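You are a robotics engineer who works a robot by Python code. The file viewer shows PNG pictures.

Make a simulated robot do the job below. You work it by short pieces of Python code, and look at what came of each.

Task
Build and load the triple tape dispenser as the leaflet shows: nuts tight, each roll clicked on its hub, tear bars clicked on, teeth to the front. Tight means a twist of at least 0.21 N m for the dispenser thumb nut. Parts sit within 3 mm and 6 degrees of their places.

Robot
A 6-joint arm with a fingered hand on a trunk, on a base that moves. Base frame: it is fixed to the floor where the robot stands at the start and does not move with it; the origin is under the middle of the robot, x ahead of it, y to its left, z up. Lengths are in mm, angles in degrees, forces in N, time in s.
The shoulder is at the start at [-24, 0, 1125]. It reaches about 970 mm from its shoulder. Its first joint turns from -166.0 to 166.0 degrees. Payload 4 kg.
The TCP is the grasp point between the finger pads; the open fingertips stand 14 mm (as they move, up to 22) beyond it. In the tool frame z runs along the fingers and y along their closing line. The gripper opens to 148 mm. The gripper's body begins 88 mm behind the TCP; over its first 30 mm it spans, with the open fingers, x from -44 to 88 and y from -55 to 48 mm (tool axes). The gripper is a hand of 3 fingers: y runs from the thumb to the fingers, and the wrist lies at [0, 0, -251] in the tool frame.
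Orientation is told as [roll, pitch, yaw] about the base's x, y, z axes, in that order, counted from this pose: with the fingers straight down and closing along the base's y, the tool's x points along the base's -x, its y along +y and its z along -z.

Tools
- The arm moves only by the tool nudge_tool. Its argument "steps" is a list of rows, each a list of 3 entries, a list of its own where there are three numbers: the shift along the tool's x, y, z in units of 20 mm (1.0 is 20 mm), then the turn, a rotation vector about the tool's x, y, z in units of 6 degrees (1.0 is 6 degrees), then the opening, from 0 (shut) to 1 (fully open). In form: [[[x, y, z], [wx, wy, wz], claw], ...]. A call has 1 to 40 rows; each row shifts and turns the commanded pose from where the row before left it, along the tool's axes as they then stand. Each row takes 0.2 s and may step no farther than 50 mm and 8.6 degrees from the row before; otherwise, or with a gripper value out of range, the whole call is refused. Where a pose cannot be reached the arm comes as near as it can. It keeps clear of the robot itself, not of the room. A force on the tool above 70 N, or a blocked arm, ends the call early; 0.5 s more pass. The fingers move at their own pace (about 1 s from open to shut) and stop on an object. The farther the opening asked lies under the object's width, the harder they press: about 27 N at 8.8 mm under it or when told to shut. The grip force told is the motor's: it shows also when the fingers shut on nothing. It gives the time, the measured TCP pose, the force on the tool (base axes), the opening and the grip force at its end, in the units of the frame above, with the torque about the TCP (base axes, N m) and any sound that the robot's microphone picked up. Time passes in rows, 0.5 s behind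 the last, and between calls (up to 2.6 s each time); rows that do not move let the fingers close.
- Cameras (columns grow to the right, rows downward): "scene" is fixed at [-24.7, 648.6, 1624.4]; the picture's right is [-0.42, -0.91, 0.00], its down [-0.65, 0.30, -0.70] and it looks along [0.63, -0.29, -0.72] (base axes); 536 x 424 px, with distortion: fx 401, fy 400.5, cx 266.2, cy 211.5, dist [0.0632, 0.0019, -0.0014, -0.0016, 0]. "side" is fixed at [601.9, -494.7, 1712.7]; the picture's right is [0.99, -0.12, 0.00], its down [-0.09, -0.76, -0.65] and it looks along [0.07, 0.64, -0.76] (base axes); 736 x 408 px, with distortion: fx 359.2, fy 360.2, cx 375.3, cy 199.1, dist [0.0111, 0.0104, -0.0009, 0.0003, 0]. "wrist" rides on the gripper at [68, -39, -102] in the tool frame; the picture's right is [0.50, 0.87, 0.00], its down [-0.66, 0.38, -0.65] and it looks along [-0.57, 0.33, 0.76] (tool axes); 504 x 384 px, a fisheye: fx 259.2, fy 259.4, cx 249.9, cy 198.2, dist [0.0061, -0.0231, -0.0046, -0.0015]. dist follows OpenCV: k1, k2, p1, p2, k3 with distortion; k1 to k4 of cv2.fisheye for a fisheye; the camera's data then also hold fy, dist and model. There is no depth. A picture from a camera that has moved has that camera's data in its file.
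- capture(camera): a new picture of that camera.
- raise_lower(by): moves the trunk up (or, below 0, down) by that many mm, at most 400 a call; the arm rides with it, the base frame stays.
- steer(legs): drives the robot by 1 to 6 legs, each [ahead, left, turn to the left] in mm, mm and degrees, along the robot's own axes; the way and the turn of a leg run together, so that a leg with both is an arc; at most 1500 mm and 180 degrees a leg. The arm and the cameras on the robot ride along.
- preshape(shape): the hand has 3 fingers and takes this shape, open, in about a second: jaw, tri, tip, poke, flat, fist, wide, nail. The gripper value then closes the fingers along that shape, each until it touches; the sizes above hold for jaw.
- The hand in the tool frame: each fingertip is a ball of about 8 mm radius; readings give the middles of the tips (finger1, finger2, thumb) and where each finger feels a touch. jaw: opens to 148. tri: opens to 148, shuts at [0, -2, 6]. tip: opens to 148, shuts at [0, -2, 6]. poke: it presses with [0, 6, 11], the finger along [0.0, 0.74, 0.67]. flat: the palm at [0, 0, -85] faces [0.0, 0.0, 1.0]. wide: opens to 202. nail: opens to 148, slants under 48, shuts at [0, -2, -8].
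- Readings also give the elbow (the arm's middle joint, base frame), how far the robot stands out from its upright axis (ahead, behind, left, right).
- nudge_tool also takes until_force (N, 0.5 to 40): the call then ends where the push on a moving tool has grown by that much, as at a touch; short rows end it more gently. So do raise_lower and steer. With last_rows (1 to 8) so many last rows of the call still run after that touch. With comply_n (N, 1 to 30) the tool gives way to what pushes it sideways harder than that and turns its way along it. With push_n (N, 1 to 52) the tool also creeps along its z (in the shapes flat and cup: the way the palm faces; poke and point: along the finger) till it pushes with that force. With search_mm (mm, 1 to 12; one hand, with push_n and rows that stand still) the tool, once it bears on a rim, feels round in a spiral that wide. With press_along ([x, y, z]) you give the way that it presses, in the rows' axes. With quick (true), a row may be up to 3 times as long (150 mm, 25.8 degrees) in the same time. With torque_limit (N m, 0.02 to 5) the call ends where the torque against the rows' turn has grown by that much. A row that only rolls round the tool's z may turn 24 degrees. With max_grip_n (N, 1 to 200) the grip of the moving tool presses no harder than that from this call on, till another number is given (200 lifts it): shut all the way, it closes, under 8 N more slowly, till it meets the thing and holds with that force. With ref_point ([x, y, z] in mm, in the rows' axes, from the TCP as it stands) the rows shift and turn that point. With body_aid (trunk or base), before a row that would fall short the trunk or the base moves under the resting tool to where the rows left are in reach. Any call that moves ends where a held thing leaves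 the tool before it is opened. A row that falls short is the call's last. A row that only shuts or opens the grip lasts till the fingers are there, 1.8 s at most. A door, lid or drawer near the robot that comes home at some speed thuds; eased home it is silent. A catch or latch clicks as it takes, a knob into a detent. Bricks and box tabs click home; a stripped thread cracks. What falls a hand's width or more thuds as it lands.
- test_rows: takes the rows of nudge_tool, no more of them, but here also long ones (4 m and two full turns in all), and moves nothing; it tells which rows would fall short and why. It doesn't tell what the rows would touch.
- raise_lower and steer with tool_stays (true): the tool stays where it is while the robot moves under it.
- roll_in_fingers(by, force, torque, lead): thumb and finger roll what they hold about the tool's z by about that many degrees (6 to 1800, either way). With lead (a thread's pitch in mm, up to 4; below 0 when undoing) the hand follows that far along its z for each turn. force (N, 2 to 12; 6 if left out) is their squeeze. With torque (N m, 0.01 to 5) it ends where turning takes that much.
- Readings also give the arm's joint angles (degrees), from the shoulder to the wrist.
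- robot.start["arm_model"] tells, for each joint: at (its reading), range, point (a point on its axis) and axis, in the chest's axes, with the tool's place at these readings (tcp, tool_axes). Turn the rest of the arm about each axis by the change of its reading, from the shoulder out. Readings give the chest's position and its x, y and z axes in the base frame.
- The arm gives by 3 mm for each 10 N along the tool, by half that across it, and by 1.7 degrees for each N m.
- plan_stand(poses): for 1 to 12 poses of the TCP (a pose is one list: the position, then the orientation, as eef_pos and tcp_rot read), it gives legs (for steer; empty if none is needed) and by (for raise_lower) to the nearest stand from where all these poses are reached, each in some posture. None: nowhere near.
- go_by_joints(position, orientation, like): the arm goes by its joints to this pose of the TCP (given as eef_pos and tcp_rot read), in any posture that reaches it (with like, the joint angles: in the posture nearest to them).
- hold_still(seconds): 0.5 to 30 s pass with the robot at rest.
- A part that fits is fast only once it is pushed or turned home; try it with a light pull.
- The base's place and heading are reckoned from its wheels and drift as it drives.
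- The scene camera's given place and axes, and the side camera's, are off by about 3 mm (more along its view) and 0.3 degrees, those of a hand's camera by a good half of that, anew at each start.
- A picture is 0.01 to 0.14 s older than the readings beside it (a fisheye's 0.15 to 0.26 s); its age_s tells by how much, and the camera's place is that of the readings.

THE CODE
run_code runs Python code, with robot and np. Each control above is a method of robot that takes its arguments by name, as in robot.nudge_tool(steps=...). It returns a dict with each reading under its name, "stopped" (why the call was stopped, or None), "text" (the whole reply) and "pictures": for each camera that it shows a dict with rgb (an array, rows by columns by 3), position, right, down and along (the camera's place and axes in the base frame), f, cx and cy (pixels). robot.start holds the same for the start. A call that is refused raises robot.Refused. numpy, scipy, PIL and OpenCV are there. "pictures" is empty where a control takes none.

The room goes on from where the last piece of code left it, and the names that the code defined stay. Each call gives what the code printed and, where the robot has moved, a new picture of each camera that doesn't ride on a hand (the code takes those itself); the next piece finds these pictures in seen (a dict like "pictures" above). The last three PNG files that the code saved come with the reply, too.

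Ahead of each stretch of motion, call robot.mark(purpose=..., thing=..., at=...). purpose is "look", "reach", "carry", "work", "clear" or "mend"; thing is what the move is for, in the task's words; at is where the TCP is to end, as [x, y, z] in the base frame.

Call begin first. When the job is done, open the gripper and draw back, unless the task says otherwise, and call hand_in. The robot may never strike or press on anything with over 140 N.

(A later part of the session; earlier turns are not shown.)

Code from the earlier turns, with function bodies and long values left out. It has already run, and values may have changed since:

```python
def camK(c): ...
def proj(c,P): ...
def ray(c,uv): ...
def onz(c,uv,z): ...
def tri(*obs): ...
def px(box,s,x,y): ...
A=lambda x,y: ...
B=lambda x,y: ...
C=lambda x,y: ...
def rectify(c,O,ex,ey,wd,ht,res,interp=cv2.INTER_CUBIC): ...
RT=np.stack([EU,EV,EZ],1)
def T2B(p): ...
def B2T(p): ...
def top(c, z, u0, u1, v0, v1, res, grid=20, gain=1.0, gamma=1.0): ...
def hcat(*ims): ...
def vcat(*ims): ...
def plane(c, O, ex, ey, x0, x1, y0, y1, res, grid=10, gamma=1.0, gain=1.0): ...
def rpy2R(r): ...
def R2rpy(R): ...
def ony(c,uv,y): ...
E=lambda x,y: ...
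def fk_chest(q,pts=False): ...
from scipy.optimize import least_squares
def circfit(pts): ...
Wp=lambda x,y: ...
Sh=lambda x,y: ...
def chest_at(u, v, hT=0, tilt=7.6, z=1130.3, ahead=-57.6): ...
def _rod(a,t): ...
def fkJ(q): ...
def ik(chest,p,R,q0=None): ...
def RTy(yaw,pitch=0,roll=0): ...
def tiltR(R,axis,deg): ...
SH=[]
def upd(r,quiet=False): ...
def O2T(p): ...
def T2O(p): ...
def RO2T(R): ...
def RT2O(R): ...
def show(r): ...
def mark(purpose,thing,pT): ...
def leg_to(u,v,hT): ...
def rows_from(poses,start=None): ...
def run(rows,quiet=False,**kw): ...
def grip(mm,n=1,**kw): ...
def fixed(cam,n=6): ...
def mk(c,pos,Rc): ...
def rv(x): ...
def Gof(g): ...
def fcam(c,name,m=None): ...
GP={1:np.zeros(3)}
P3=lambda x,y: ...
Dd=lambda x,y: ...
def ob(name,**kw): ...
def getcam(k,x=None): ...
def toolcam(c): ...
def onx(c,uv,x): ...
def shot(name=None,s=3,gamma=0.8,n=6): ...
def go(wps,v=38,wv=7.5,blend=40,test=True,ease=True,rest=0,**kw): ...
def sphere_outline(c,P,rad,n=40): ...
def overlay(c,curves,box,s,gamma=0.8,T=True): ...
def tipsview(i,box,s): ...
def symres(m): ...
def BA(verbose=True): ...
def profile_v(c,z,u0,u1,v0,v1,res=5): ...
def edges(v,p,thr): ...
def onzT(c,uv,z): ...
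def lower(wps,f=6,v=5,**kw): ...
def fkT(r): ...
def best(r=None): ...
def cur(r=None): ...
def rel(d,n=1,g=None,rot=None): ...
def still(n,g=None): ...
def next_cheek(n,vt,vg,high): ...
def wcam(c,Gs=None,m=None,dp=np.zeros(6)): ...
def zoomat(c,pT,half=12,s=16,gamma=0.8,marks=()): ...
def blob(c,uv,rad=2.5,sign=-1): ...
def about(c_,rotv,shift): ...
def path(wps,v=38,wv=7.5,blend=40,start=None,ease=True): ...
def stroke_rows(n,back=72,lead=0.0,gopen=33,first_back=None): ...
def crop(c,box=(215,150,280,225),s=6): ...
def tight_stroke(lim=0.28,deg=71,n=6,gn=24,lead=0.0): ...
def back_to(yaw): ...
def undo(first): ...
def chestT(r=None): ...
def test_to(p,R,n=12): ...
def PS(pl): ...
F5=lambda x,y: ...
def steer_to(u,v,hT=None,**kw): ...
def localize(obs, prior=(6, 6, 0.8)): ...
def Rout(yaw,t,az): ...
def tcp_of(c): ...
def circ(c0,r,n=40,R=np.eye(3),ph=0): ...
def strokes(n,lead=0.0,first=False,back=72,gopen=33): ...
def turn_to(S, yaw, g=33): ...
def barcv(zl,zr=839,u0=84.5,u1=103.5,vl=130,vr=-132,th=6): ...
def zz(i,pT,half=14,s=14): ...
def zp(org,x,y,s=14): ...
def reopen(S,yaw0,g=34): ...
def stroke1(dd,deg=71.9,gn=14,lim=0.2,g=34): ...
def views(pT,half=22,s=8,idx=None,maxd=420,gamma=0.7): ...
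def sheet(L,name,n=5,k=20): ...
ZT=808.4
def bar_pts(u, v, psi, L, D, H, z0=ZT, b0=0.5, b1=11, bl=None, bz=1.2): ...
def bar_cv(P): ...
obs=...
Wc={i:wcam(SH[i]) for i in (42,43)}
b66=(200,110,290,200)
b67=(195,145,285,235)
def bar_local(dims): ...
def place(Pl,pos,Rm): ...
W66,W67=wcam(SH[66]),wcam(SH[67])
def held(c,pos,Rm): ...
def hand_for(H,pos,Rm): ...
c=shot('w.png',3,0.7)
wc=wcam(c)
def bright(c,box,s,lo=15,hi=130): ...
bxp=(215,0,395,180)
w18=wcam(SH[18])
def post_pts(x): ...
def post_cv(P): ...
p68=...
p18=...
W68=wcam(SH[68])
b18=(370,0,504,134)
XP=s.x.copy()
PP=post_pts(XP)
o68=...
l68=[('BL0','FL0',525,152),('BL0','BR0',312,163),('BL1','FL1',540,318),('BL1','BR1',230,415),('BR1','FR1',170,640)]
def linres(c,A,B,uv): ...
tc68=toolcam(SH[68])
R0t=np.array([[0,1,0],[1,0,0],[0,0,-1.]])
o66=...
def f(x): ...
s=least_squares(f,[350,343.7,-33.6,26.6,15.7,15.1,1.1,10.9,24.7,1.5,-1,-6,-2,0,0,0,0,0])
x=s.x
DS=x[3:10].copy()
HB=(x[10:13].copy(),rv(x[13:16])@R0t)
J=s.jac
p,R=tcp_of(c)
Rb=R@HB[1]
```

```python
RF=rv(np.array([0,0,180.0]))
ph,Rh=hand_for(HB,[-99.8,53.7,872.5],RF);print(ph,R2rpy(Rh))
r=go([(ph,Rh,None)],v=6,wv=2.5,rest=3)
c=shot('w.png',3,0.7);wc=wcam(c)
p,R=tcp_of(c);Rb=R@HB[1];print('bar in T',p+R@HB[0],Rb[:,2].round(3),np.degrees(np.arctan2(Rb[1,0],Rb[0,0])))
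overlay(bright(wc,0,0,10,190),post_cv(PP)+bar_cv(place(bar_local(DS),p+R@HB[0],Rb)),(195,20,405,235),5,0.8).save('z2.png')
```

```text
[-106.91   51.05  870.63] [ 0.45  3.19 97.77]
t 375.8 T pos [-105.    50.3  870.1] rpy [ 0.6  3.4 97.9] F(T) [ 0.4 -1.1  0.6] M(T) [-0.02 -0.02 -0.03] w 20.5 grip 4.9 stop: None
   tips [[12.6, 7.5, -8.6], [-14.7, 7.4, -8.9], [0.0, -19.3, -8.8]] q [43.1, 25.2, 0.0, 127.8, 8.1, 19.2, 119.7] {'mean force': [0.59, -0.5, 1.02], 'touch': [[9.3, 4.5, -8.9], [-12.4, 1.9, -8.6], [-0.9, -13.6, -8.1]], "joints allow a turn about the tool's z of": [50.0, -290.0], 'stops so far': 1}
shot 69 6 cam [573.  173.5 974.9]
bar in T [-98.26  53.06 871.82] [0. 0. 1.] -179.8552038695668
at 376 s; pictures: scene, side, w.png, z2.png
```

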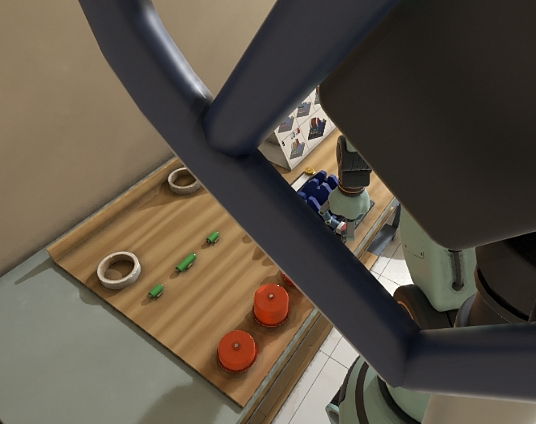

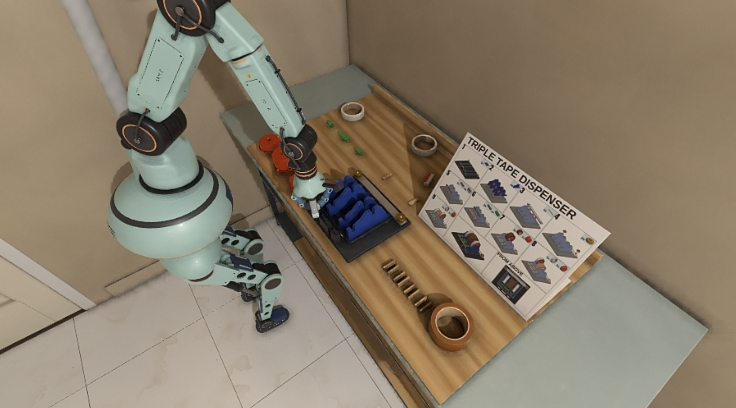

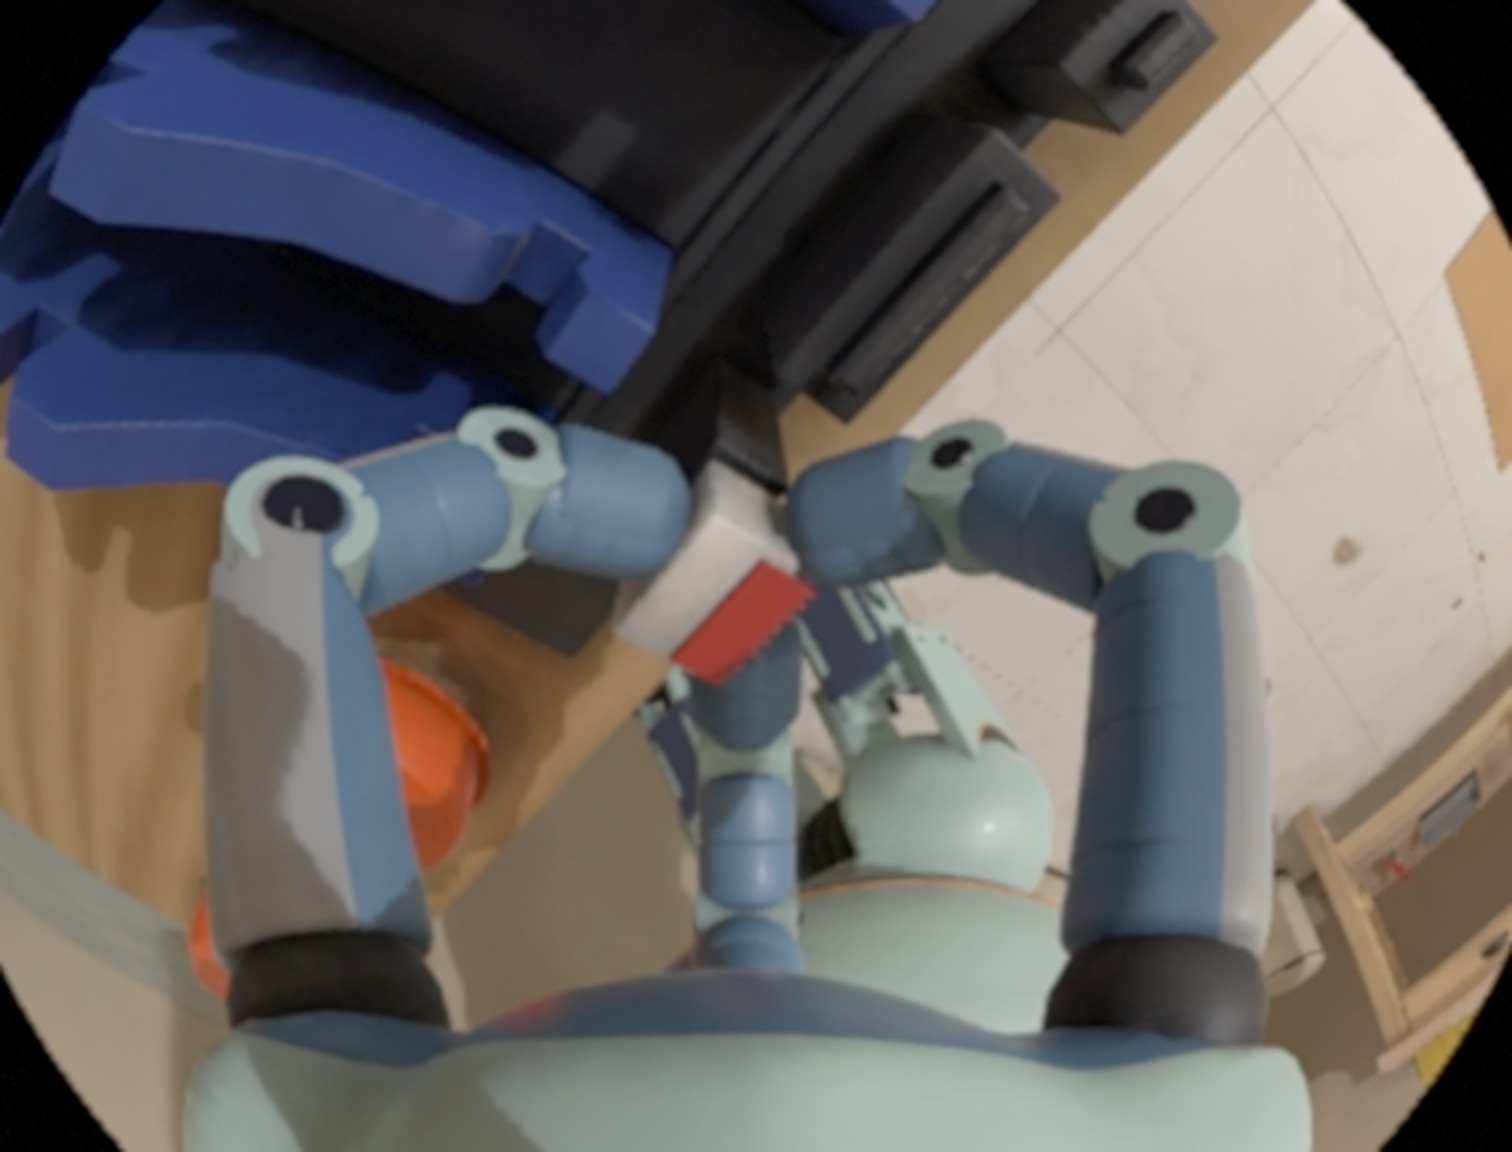

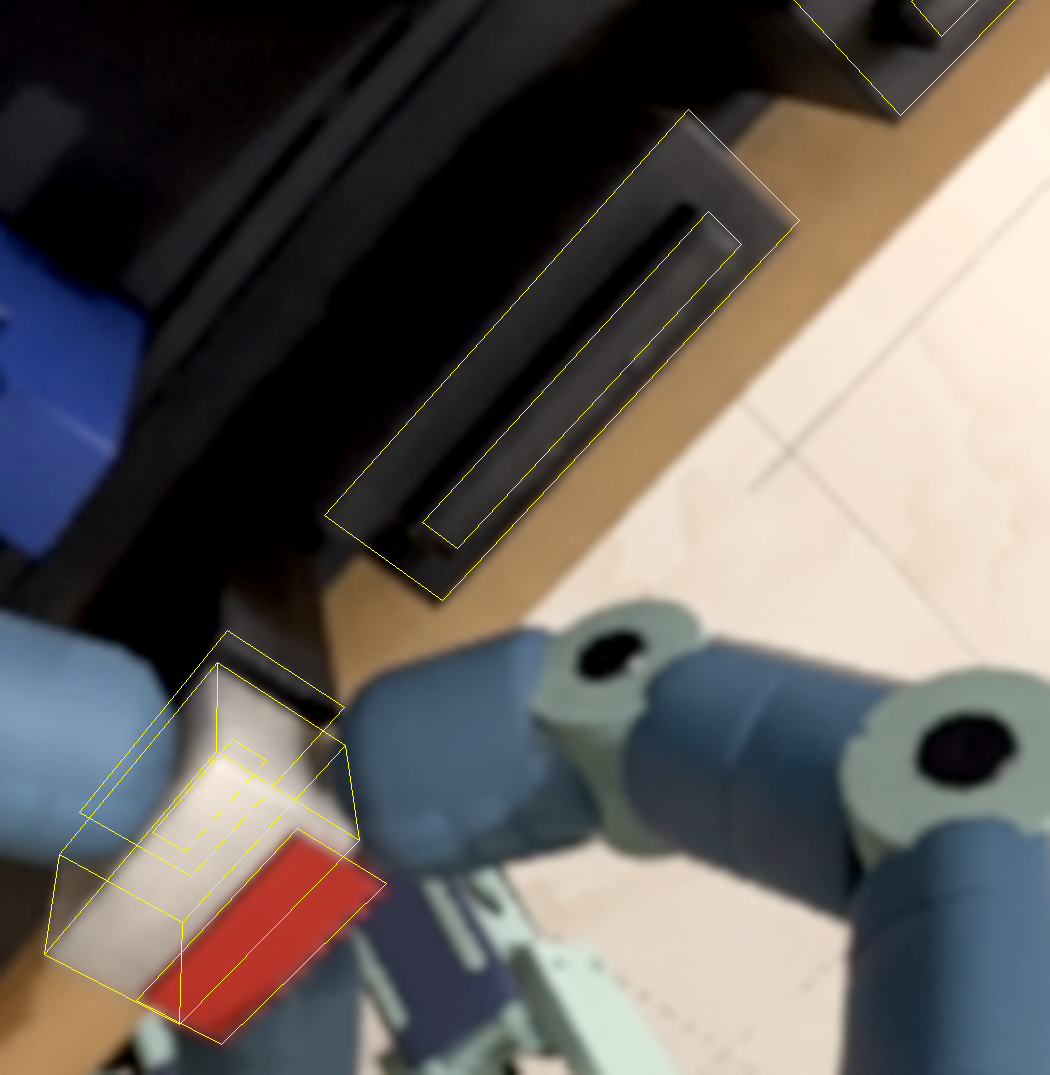

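```python
bq=(215,0,415,200)
overlay(bright(wc,0,0,10,150),[],bq,6,0.9).save('z2.png')
```

```text
at 376 s; pictures: z2.png
```

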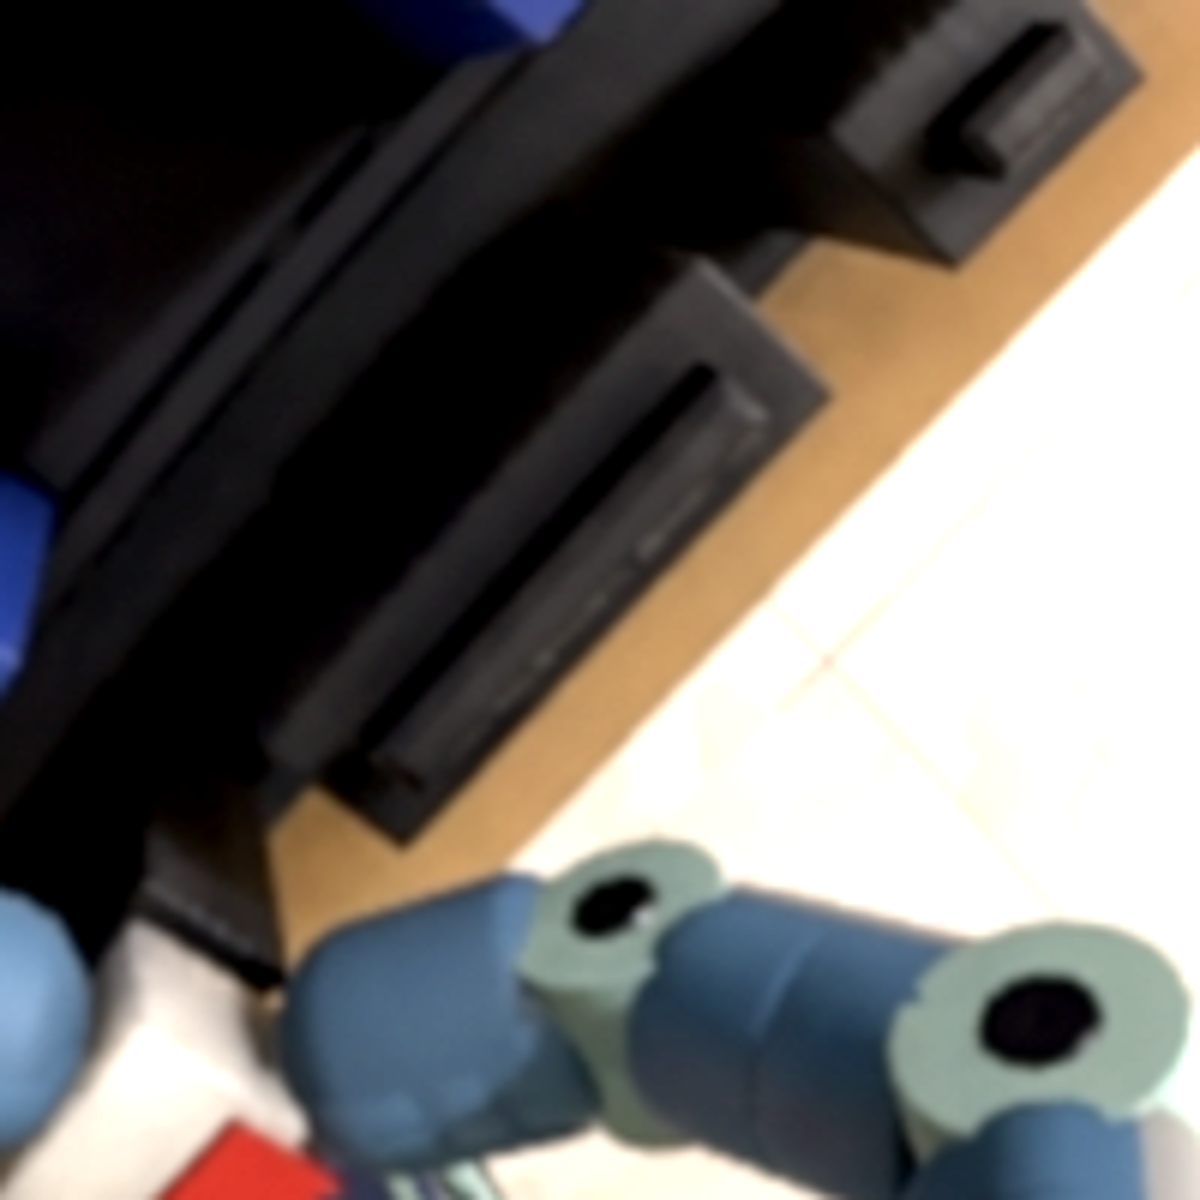

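```python
p69=[('mBR',700,252),('mFR',835,393),('mFL',405,850),('mBL',262,745),('rBL',830,135),('rFL',957,270),('rFR',1147,76),('lBR',146,885),('lFR',286,978),('mtBR',725,380),('mtFR',768,418),('mtBL',383,765),('mtFL',425,795),('rtBL',965,135),('rtFL',1003,168),('rtBR',1073,42),('rtFR',1112,75)]
def f(x):
    P=post_pts(x)
    return np.r_[np.concatenate([proj(W68,T2B(P[k]+x[9:12]))-px(bxp,7,a,b) for k,a,b in p68]),np.concatenate([proj(wc,T2B(P[k]))-px(bq,6,a,b) for k,a,b in p69]),x[9:12]*0.2]
s=least_squares(f,np.r_[XP[:9],0,0,0]);print(s.x.round(1),s.fun.round(1));XP=s.x.copy();PP=post_pts(XP)
print('left post',(PP['lBR']+PP['lFL'])/2,'bar',p+R@HB[0])
```

```text
[-100.     0.6    0.1  862.2   15.    26.9    4.1    6.9    6.5    0.2   -0.9   -0. ] [ 0.8  0.1  0.3 -0.7 -0.  -0.5 -0.7  0.  -0.  -0.6 -0.  -0.2 -0.4 -0.3  0.5 -0.1  0.7  0.5 -0.7  0.2 -0.8  0.1 -0.6 -0.   0.   0.1  0.4  1.4  0.2  0.2  0.2
 -0.2 -0.   1.6 -0.2  0.5  0.2  0.1  0.2  0.4 -0.5 -0.8 -0.2 -0.1 -0.  -0.1  0.3 -0.1  0.6 -0.1  0.2  0.9 -0.6  0.9 -0.2 -0.8 -0.5 -0.8  0.9 -0.2  0.4  1.
  0.4 -2.  -0.5 -0.8  0.  -0.2 -0. ]
left post [-100.08   54.59  862.19] bar [-98.26  53.06 871.82]
at 376 s; pictures: none, as the robot has not moved
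```

```python
p,R=cur();down=[float(x) for x in R.T@np.array([0,0,-1.])]
mark('carry','short tear bar onto the left post',p+[-1.7,1.6,-9.6])
run(rel([-1.7,1.6,0],1)+still(1),quiet=True,max_grip_n=9)
r=run(rel([0,0,-5],4)+still(5),push_n=4,press_along=down)
c=shot('w.png',3,0.7);wc=wcam(c)
def barcheck(c,HB,dims,box=(195,115,305,245),s=7,name='z2.png'):
    wc=wcam(c);p,R=tcp_of(c);Rb=R@HB[1];print('bar in T',(p+R@HB[0]).round(1),Rb[:,2].round(3),np.degrees(np.arctan2(Rb[1,0],Rb[0,0])).round(1))
    b=bright(wc,0,0,10,200)
    hcat(overlay(b,[],box,s,0.7),overlay(b,post_cv(PP)+bar_cv(place(bar_local(dims),p+R@HB[0],Rb)),box,s,0.7)).save(name)
barcheck(c,HB,DS)
```

```text
t 378.7 T pos [-107.    50.7  868.4] rpy [ 0.5  3.5 97.9] F(T) [ 3.2 -4.1  4.9] M(T) [-0.02 -0.08  0.01] w 20.8 grip 9.5 stop: None
   tips [[13.5, 6.7, -10.4], [-14.4, 6.8, -8.8], [0.5, -19.7, -9.0]] q [43.2, 25.2, 0.0, 128.2, 8.4, 18.7, 119.4] {'mean force': [3.25, -2.18, 4.4], 'touch': [[9.3, 2.6, -5.8], [-11.9, 1.3, -7.1], [-2.6, -14.3, -5.7]], "joints allow a turn about the tool's z of": [50.0, -290.0], 'stops so far': 1}
shot 70 6 cam [572.  174.6 973.6]
bar in T [-99.7  53.6 870.1] [-0.    0.01  1.  ] -179.9
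at 379 s; pictures: scene, side, w.png, z2.png
```

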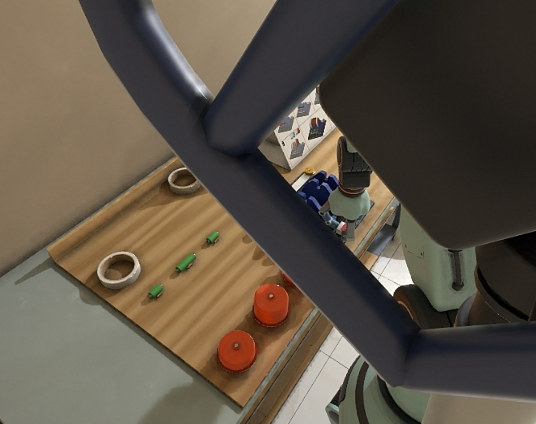

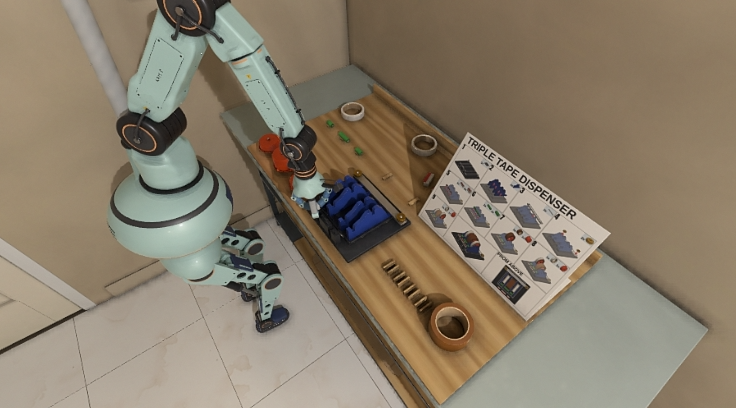

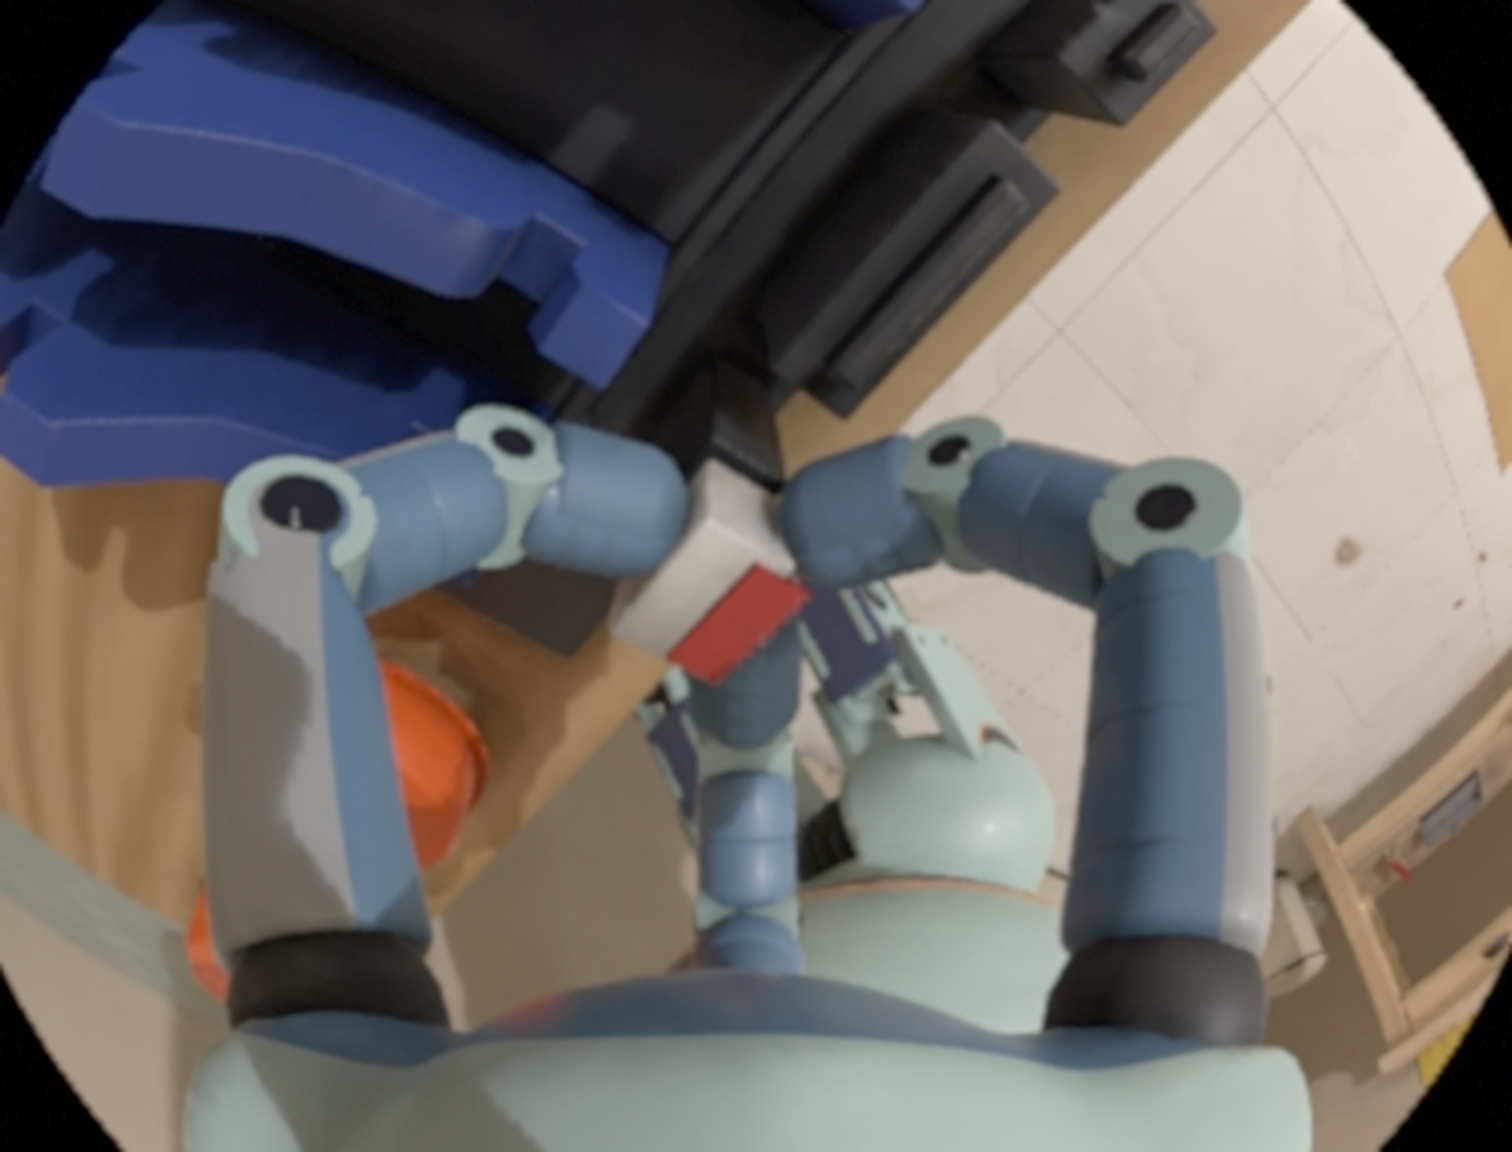

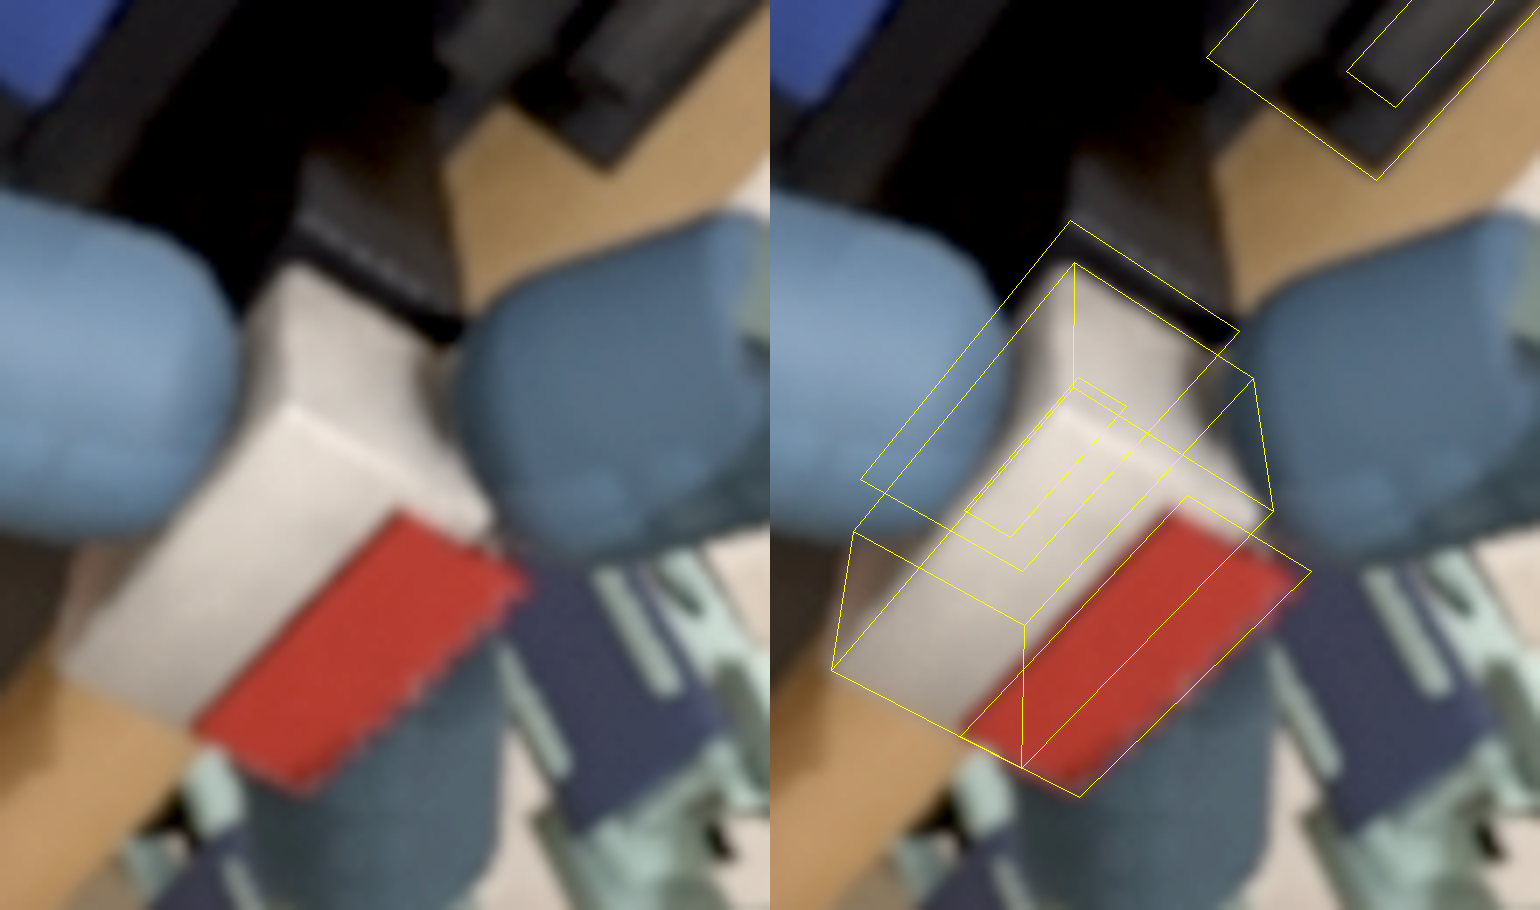

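```python
mark('work','click the short tear bar onto the left post',p+[0,0,-7])
r=run(rel([1.3,-1.2,0],2)+still(8),push_n=12,press_along=down,max_grip_n=16)
c=shot('w.png',3,0.7);barcheck(c,HB,DS)
```

```text
t 380.9 T pos [-105.2   50.4  861.3] rpy [ 0.3  3.3 97.8] F(T) [-3.4 -5.   9.7] M(T) [ 0.07 -0.08 -0.03] w 20.2 grip 15.9 stop: None
   tips [[12.5, 6.8, -8.7], [-11.7, 7.4, -10.3], [0.5, -19.7, -9.0]] q [43.2, 26.3, 0.0, 127.9, 9.3, 18.0, 118.4] {'mean force': [0.11, -4.81, 8.45], 'touch': [[9.0, 2.4, -6.6], [-11.3, 1.1, -4.2], [-3.1, -13.8, -5.0]], "joints allow a turn about the tool's z of": [50.0, -290.0], 'heard': 'snap', 'stops so far': 1}
shot 71 6 cam [572.4 173.1 967.6]
bar in T [-98.4  53.1 863.4] [-0.  0.  1.] -179.9
at 381 s; pictures: scene, side, w.png, z2.png
```

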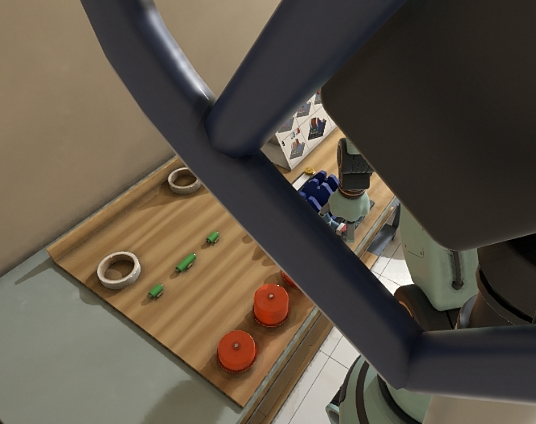

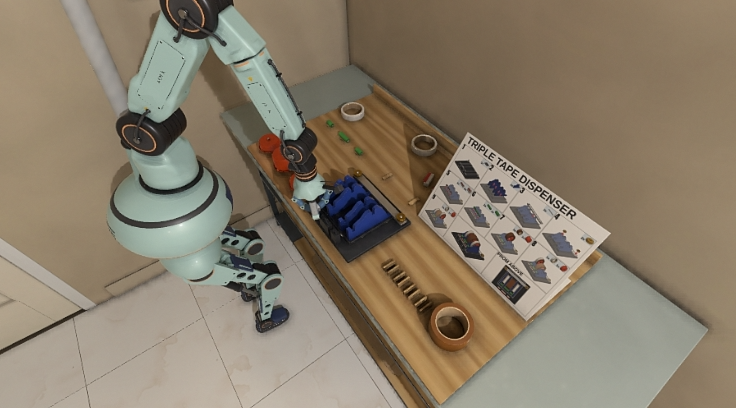

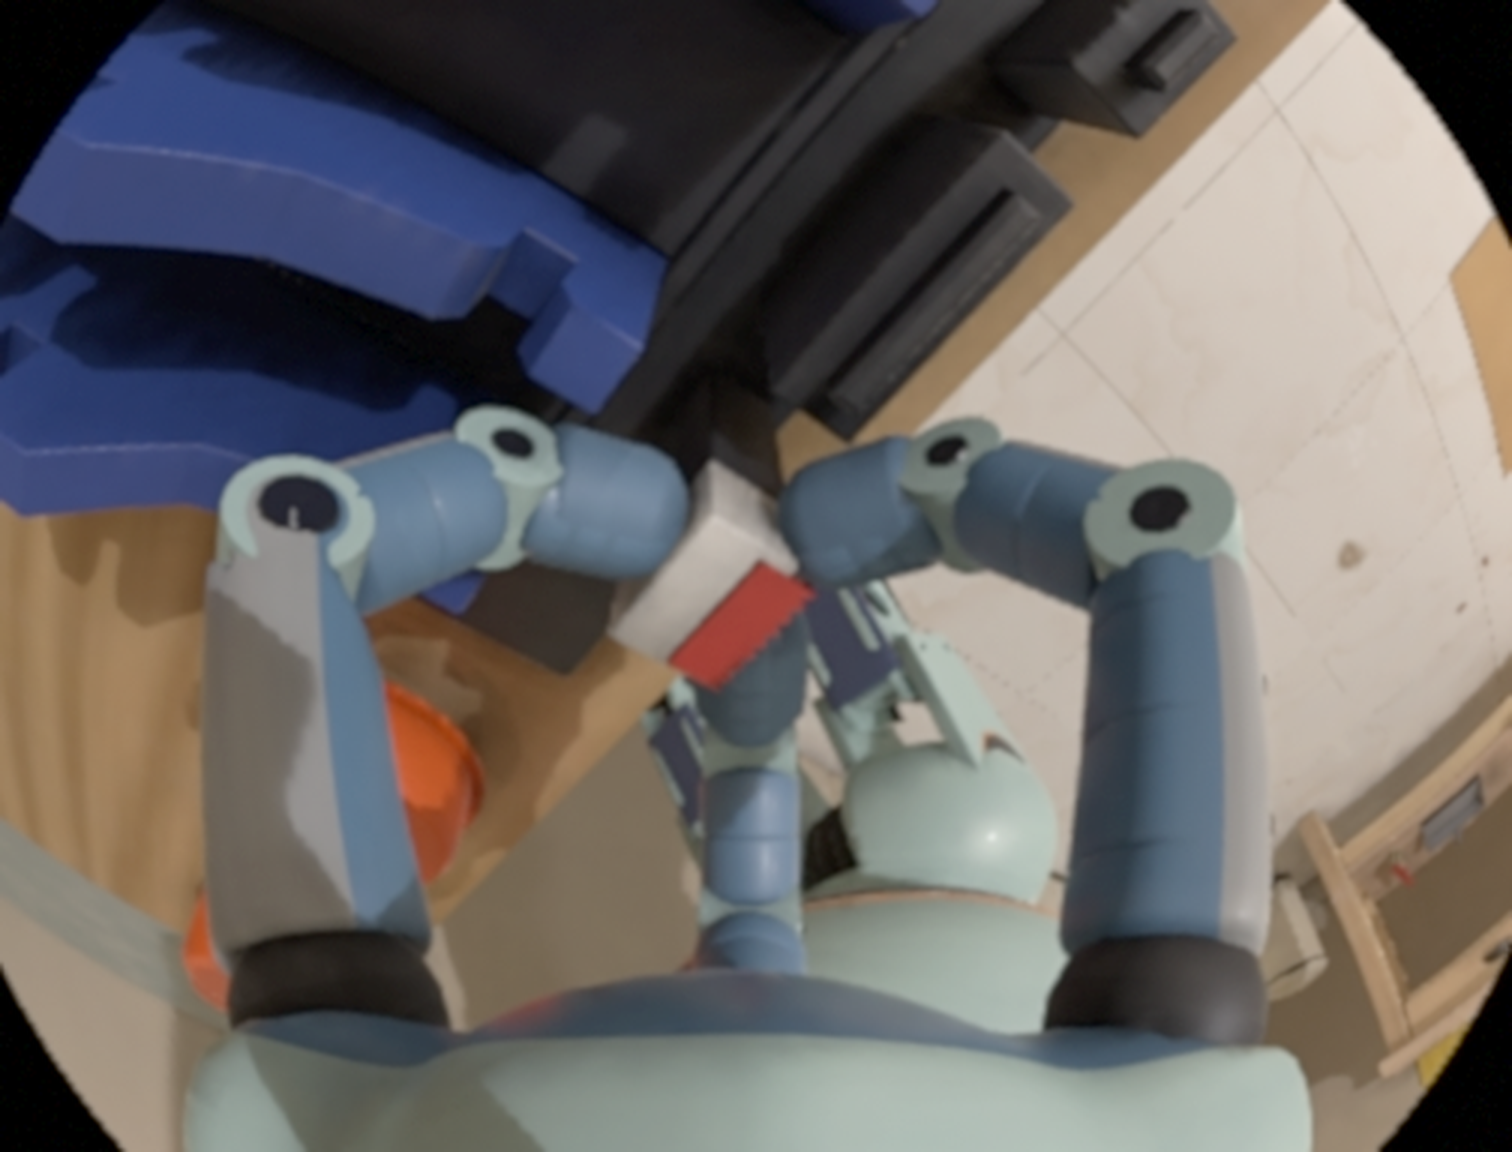

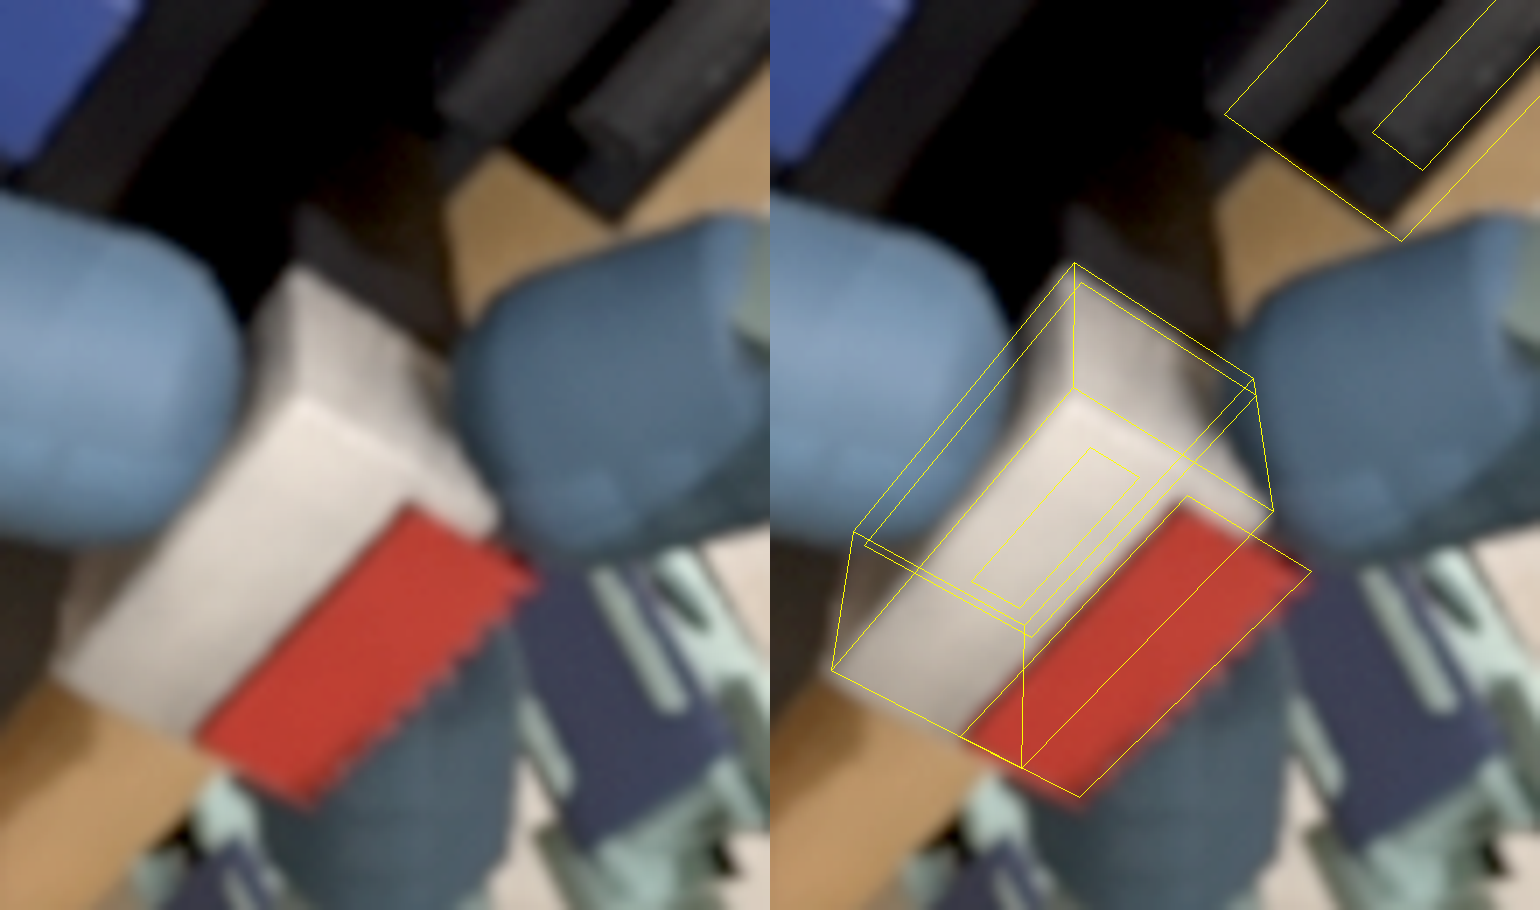

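```python
mark('work','light pull on the short tear bar',cur()[0]+[0,0,4.5])
r=run(rel([0,-1,4.5],3)+still(2))
c=shot('w.png',3,0.7);barcheck(c,HB,DS)
print(GP,[ (i,O2T([*SH[i]['r']['robot x, y, heading'][:2],0]).round(0)) for i in (20,40,41)])
```

```text
t 382.0 T pos [-105.3   50.1  862.5] rpy [ 0.4  3.3 97.9] F(T) [-3.4 -2.9 -0.5] M(T) [ 0.04 -0.02  0.01] w 19.4 grip 16.1 stop: None
   tips [[12.5, 6.8, -8.7], [-11.7, 7.4, -10.3], [0.5, -19.7, -9.0]] q [43.2, 26.2, 0.0, 127.8, 8.9, 18.4, 118.7] {'mean force': [-0.88, -3.75, -0.39], 'touch': [[8.4, 3.2, -8.7], [-10.1, 0.9, -3.5], [-2.9, -14.9, -5.1]], "joints allow a turn about the tool's z of": [50.0, -290.0], 'stops so far': 1}
shot 72 6 cam [572.8 173.3 966.9]
bar in T [-98.5  53.  864.2] [0. 0. 1.] -179.8
{1: array([-6.27, -3.05, -0.38]), 2: array([-3.71, -1.73, -0.11])} [(20, array([-355.,  181.,    0.])), (40, array([-355.,  181.,    0.])), (41, array([-352.,  339.,    0.]))]
at 382 s; pictures: scene, side, w.png, z2.png
```

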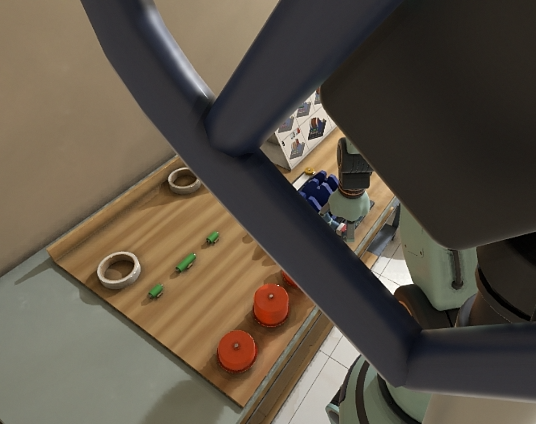

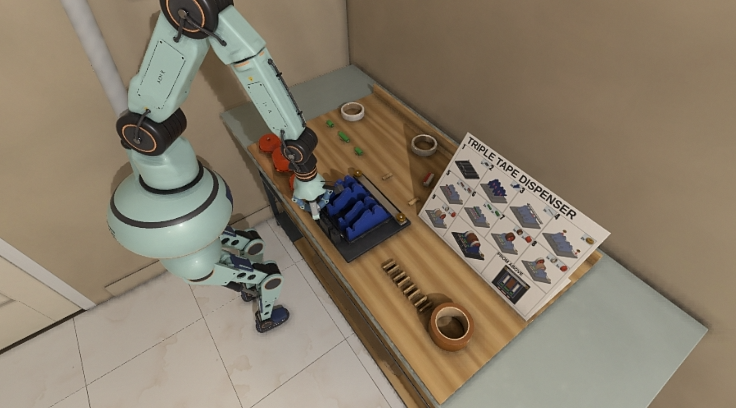

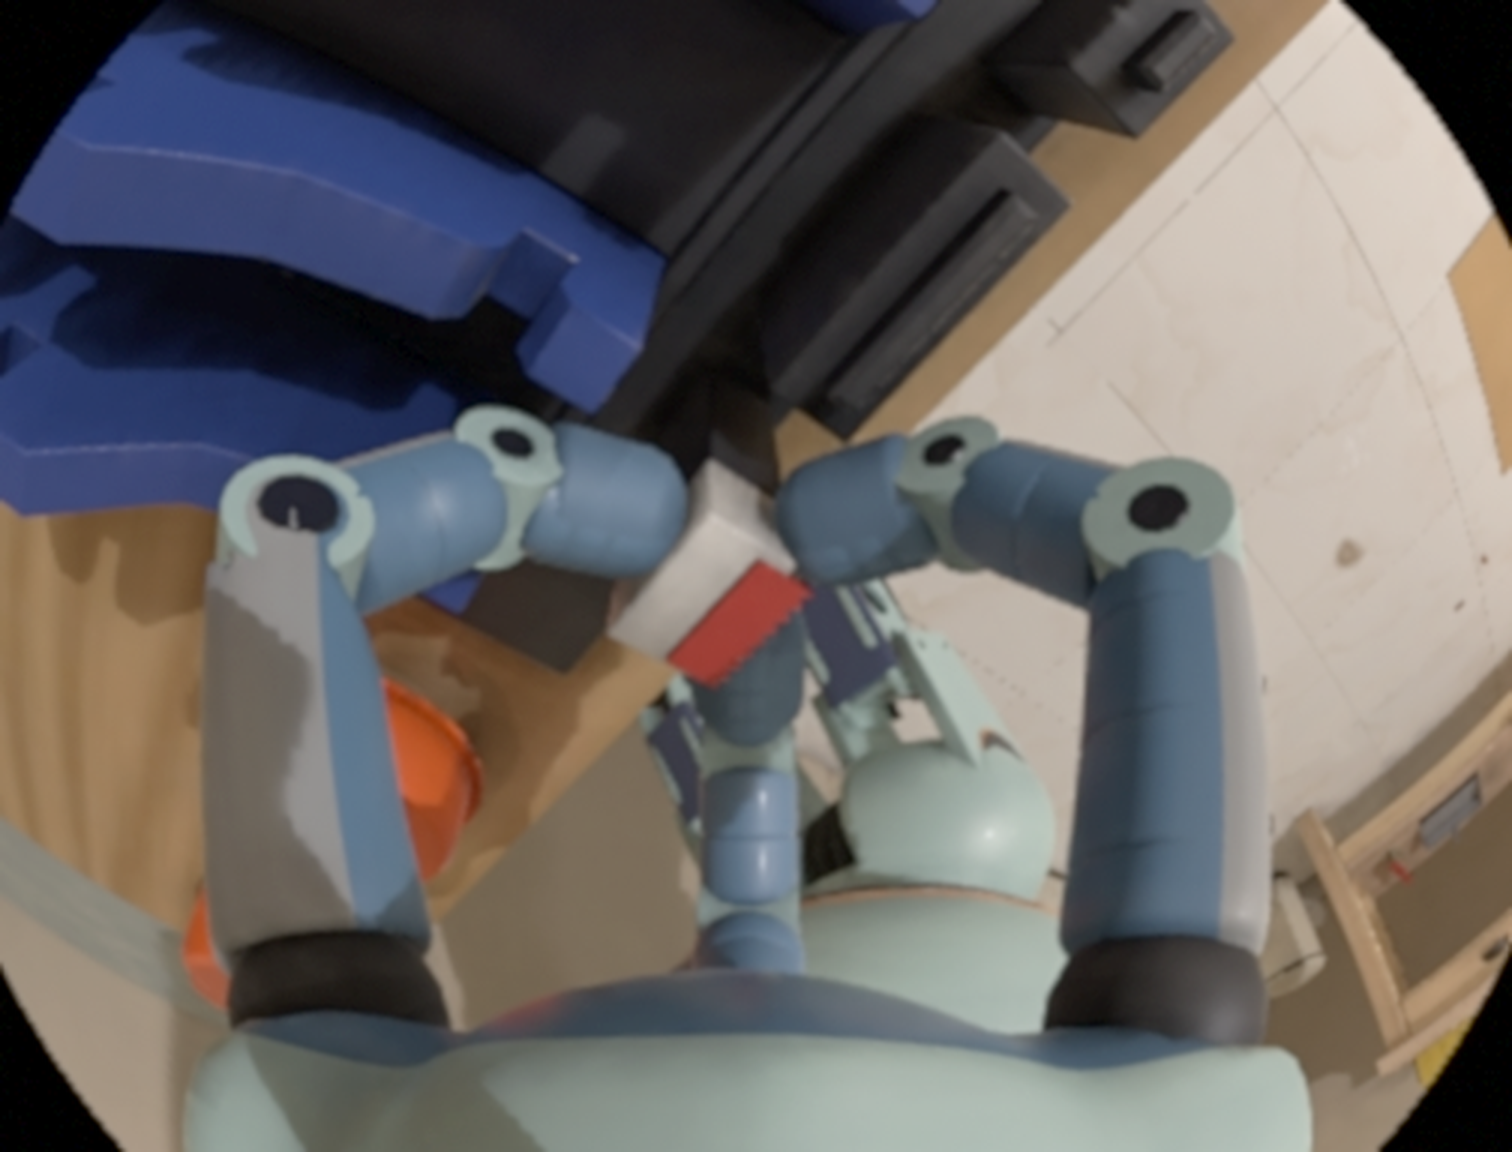

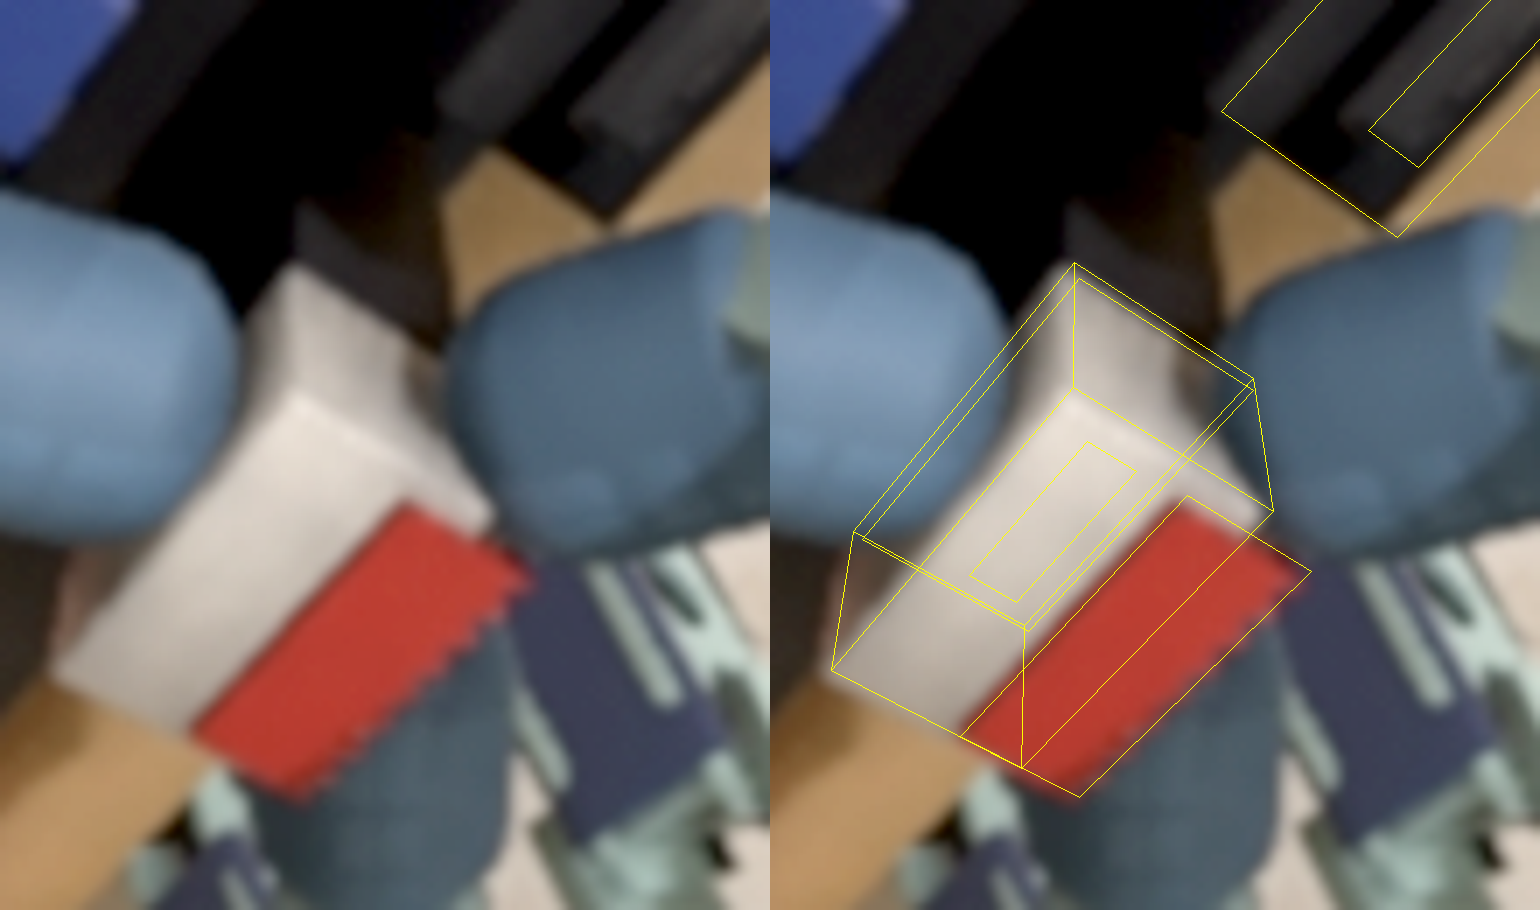

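```python
r=run(rel([0,-0.5,1.6],2)+still(2))
Fz=(RT.T@np.array(r['mean force']))[2]
if Fz<-1.8 and not r.get('heard'):
    p,R=cur();mark('clear','short tear bar',[-100,45,950])
    run(rel([0,0,-1.3],1,g=36)+still(1,36),quiet=True)
    r=go([(p+[0,0,30],R,None),([-95,40,950],RTy(-250),None)],v=30,blend=15,rest=3)
    c=shot('w.png',3,0.7);wc=wcam(c)
```

```text
t 382.9 T pos [-105.6   50.2  862.5] rpy [ 0.5  3.3 97.9] F(T) [-3.  -3.2 -2. ] M(T) [ 0.01 -0.04  0.01] w 19.0 grip 16.6 stop: None
   tips [[12.5, 6.8, -8.7], [-11.7, 7.4, -10.3], [0.5, -19.7, -9.0]] q [43.2, 26.2, 0.0, 127.8, 8.8, 18.5, 118.9] {'mean force': [-0.08, -4.14, -2.5], 'touch': [[8.3, 2.9, -7.7], [-9.8, 1.0, -4.7], [-4.0, -14.9, -5.5]], "joints allow a turn about the tool's z of": [50.0, -290.0], 'stops so far': 1}
t 385.6 T pos [-95.2  38.9 950.6] rpy [ -0.1   0.4 109.9] F(T) [ 0.8  0.6 -0.9] M(T) [-0.01  0.03 -0.01] w 37.0 grip 0.0 stop: None
   tips [[23.6, 13.6, -8.0], [-23.2, 12.7, -8.8], [0.0, -26.9, -8.8]] q [45.9, 16.7, 0.0, 121.9, 9.1, 36.2, 105.1] {'mean force': [0.01, -0.12, 0.38], "joints allow a turn about the tool's z of": [60.0, -270.0], 'stops so far': 1}
shot 73 6 cam [ 593.9  178.8 1053.2]
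at 386 s; pictures: scene, side, w.png
```

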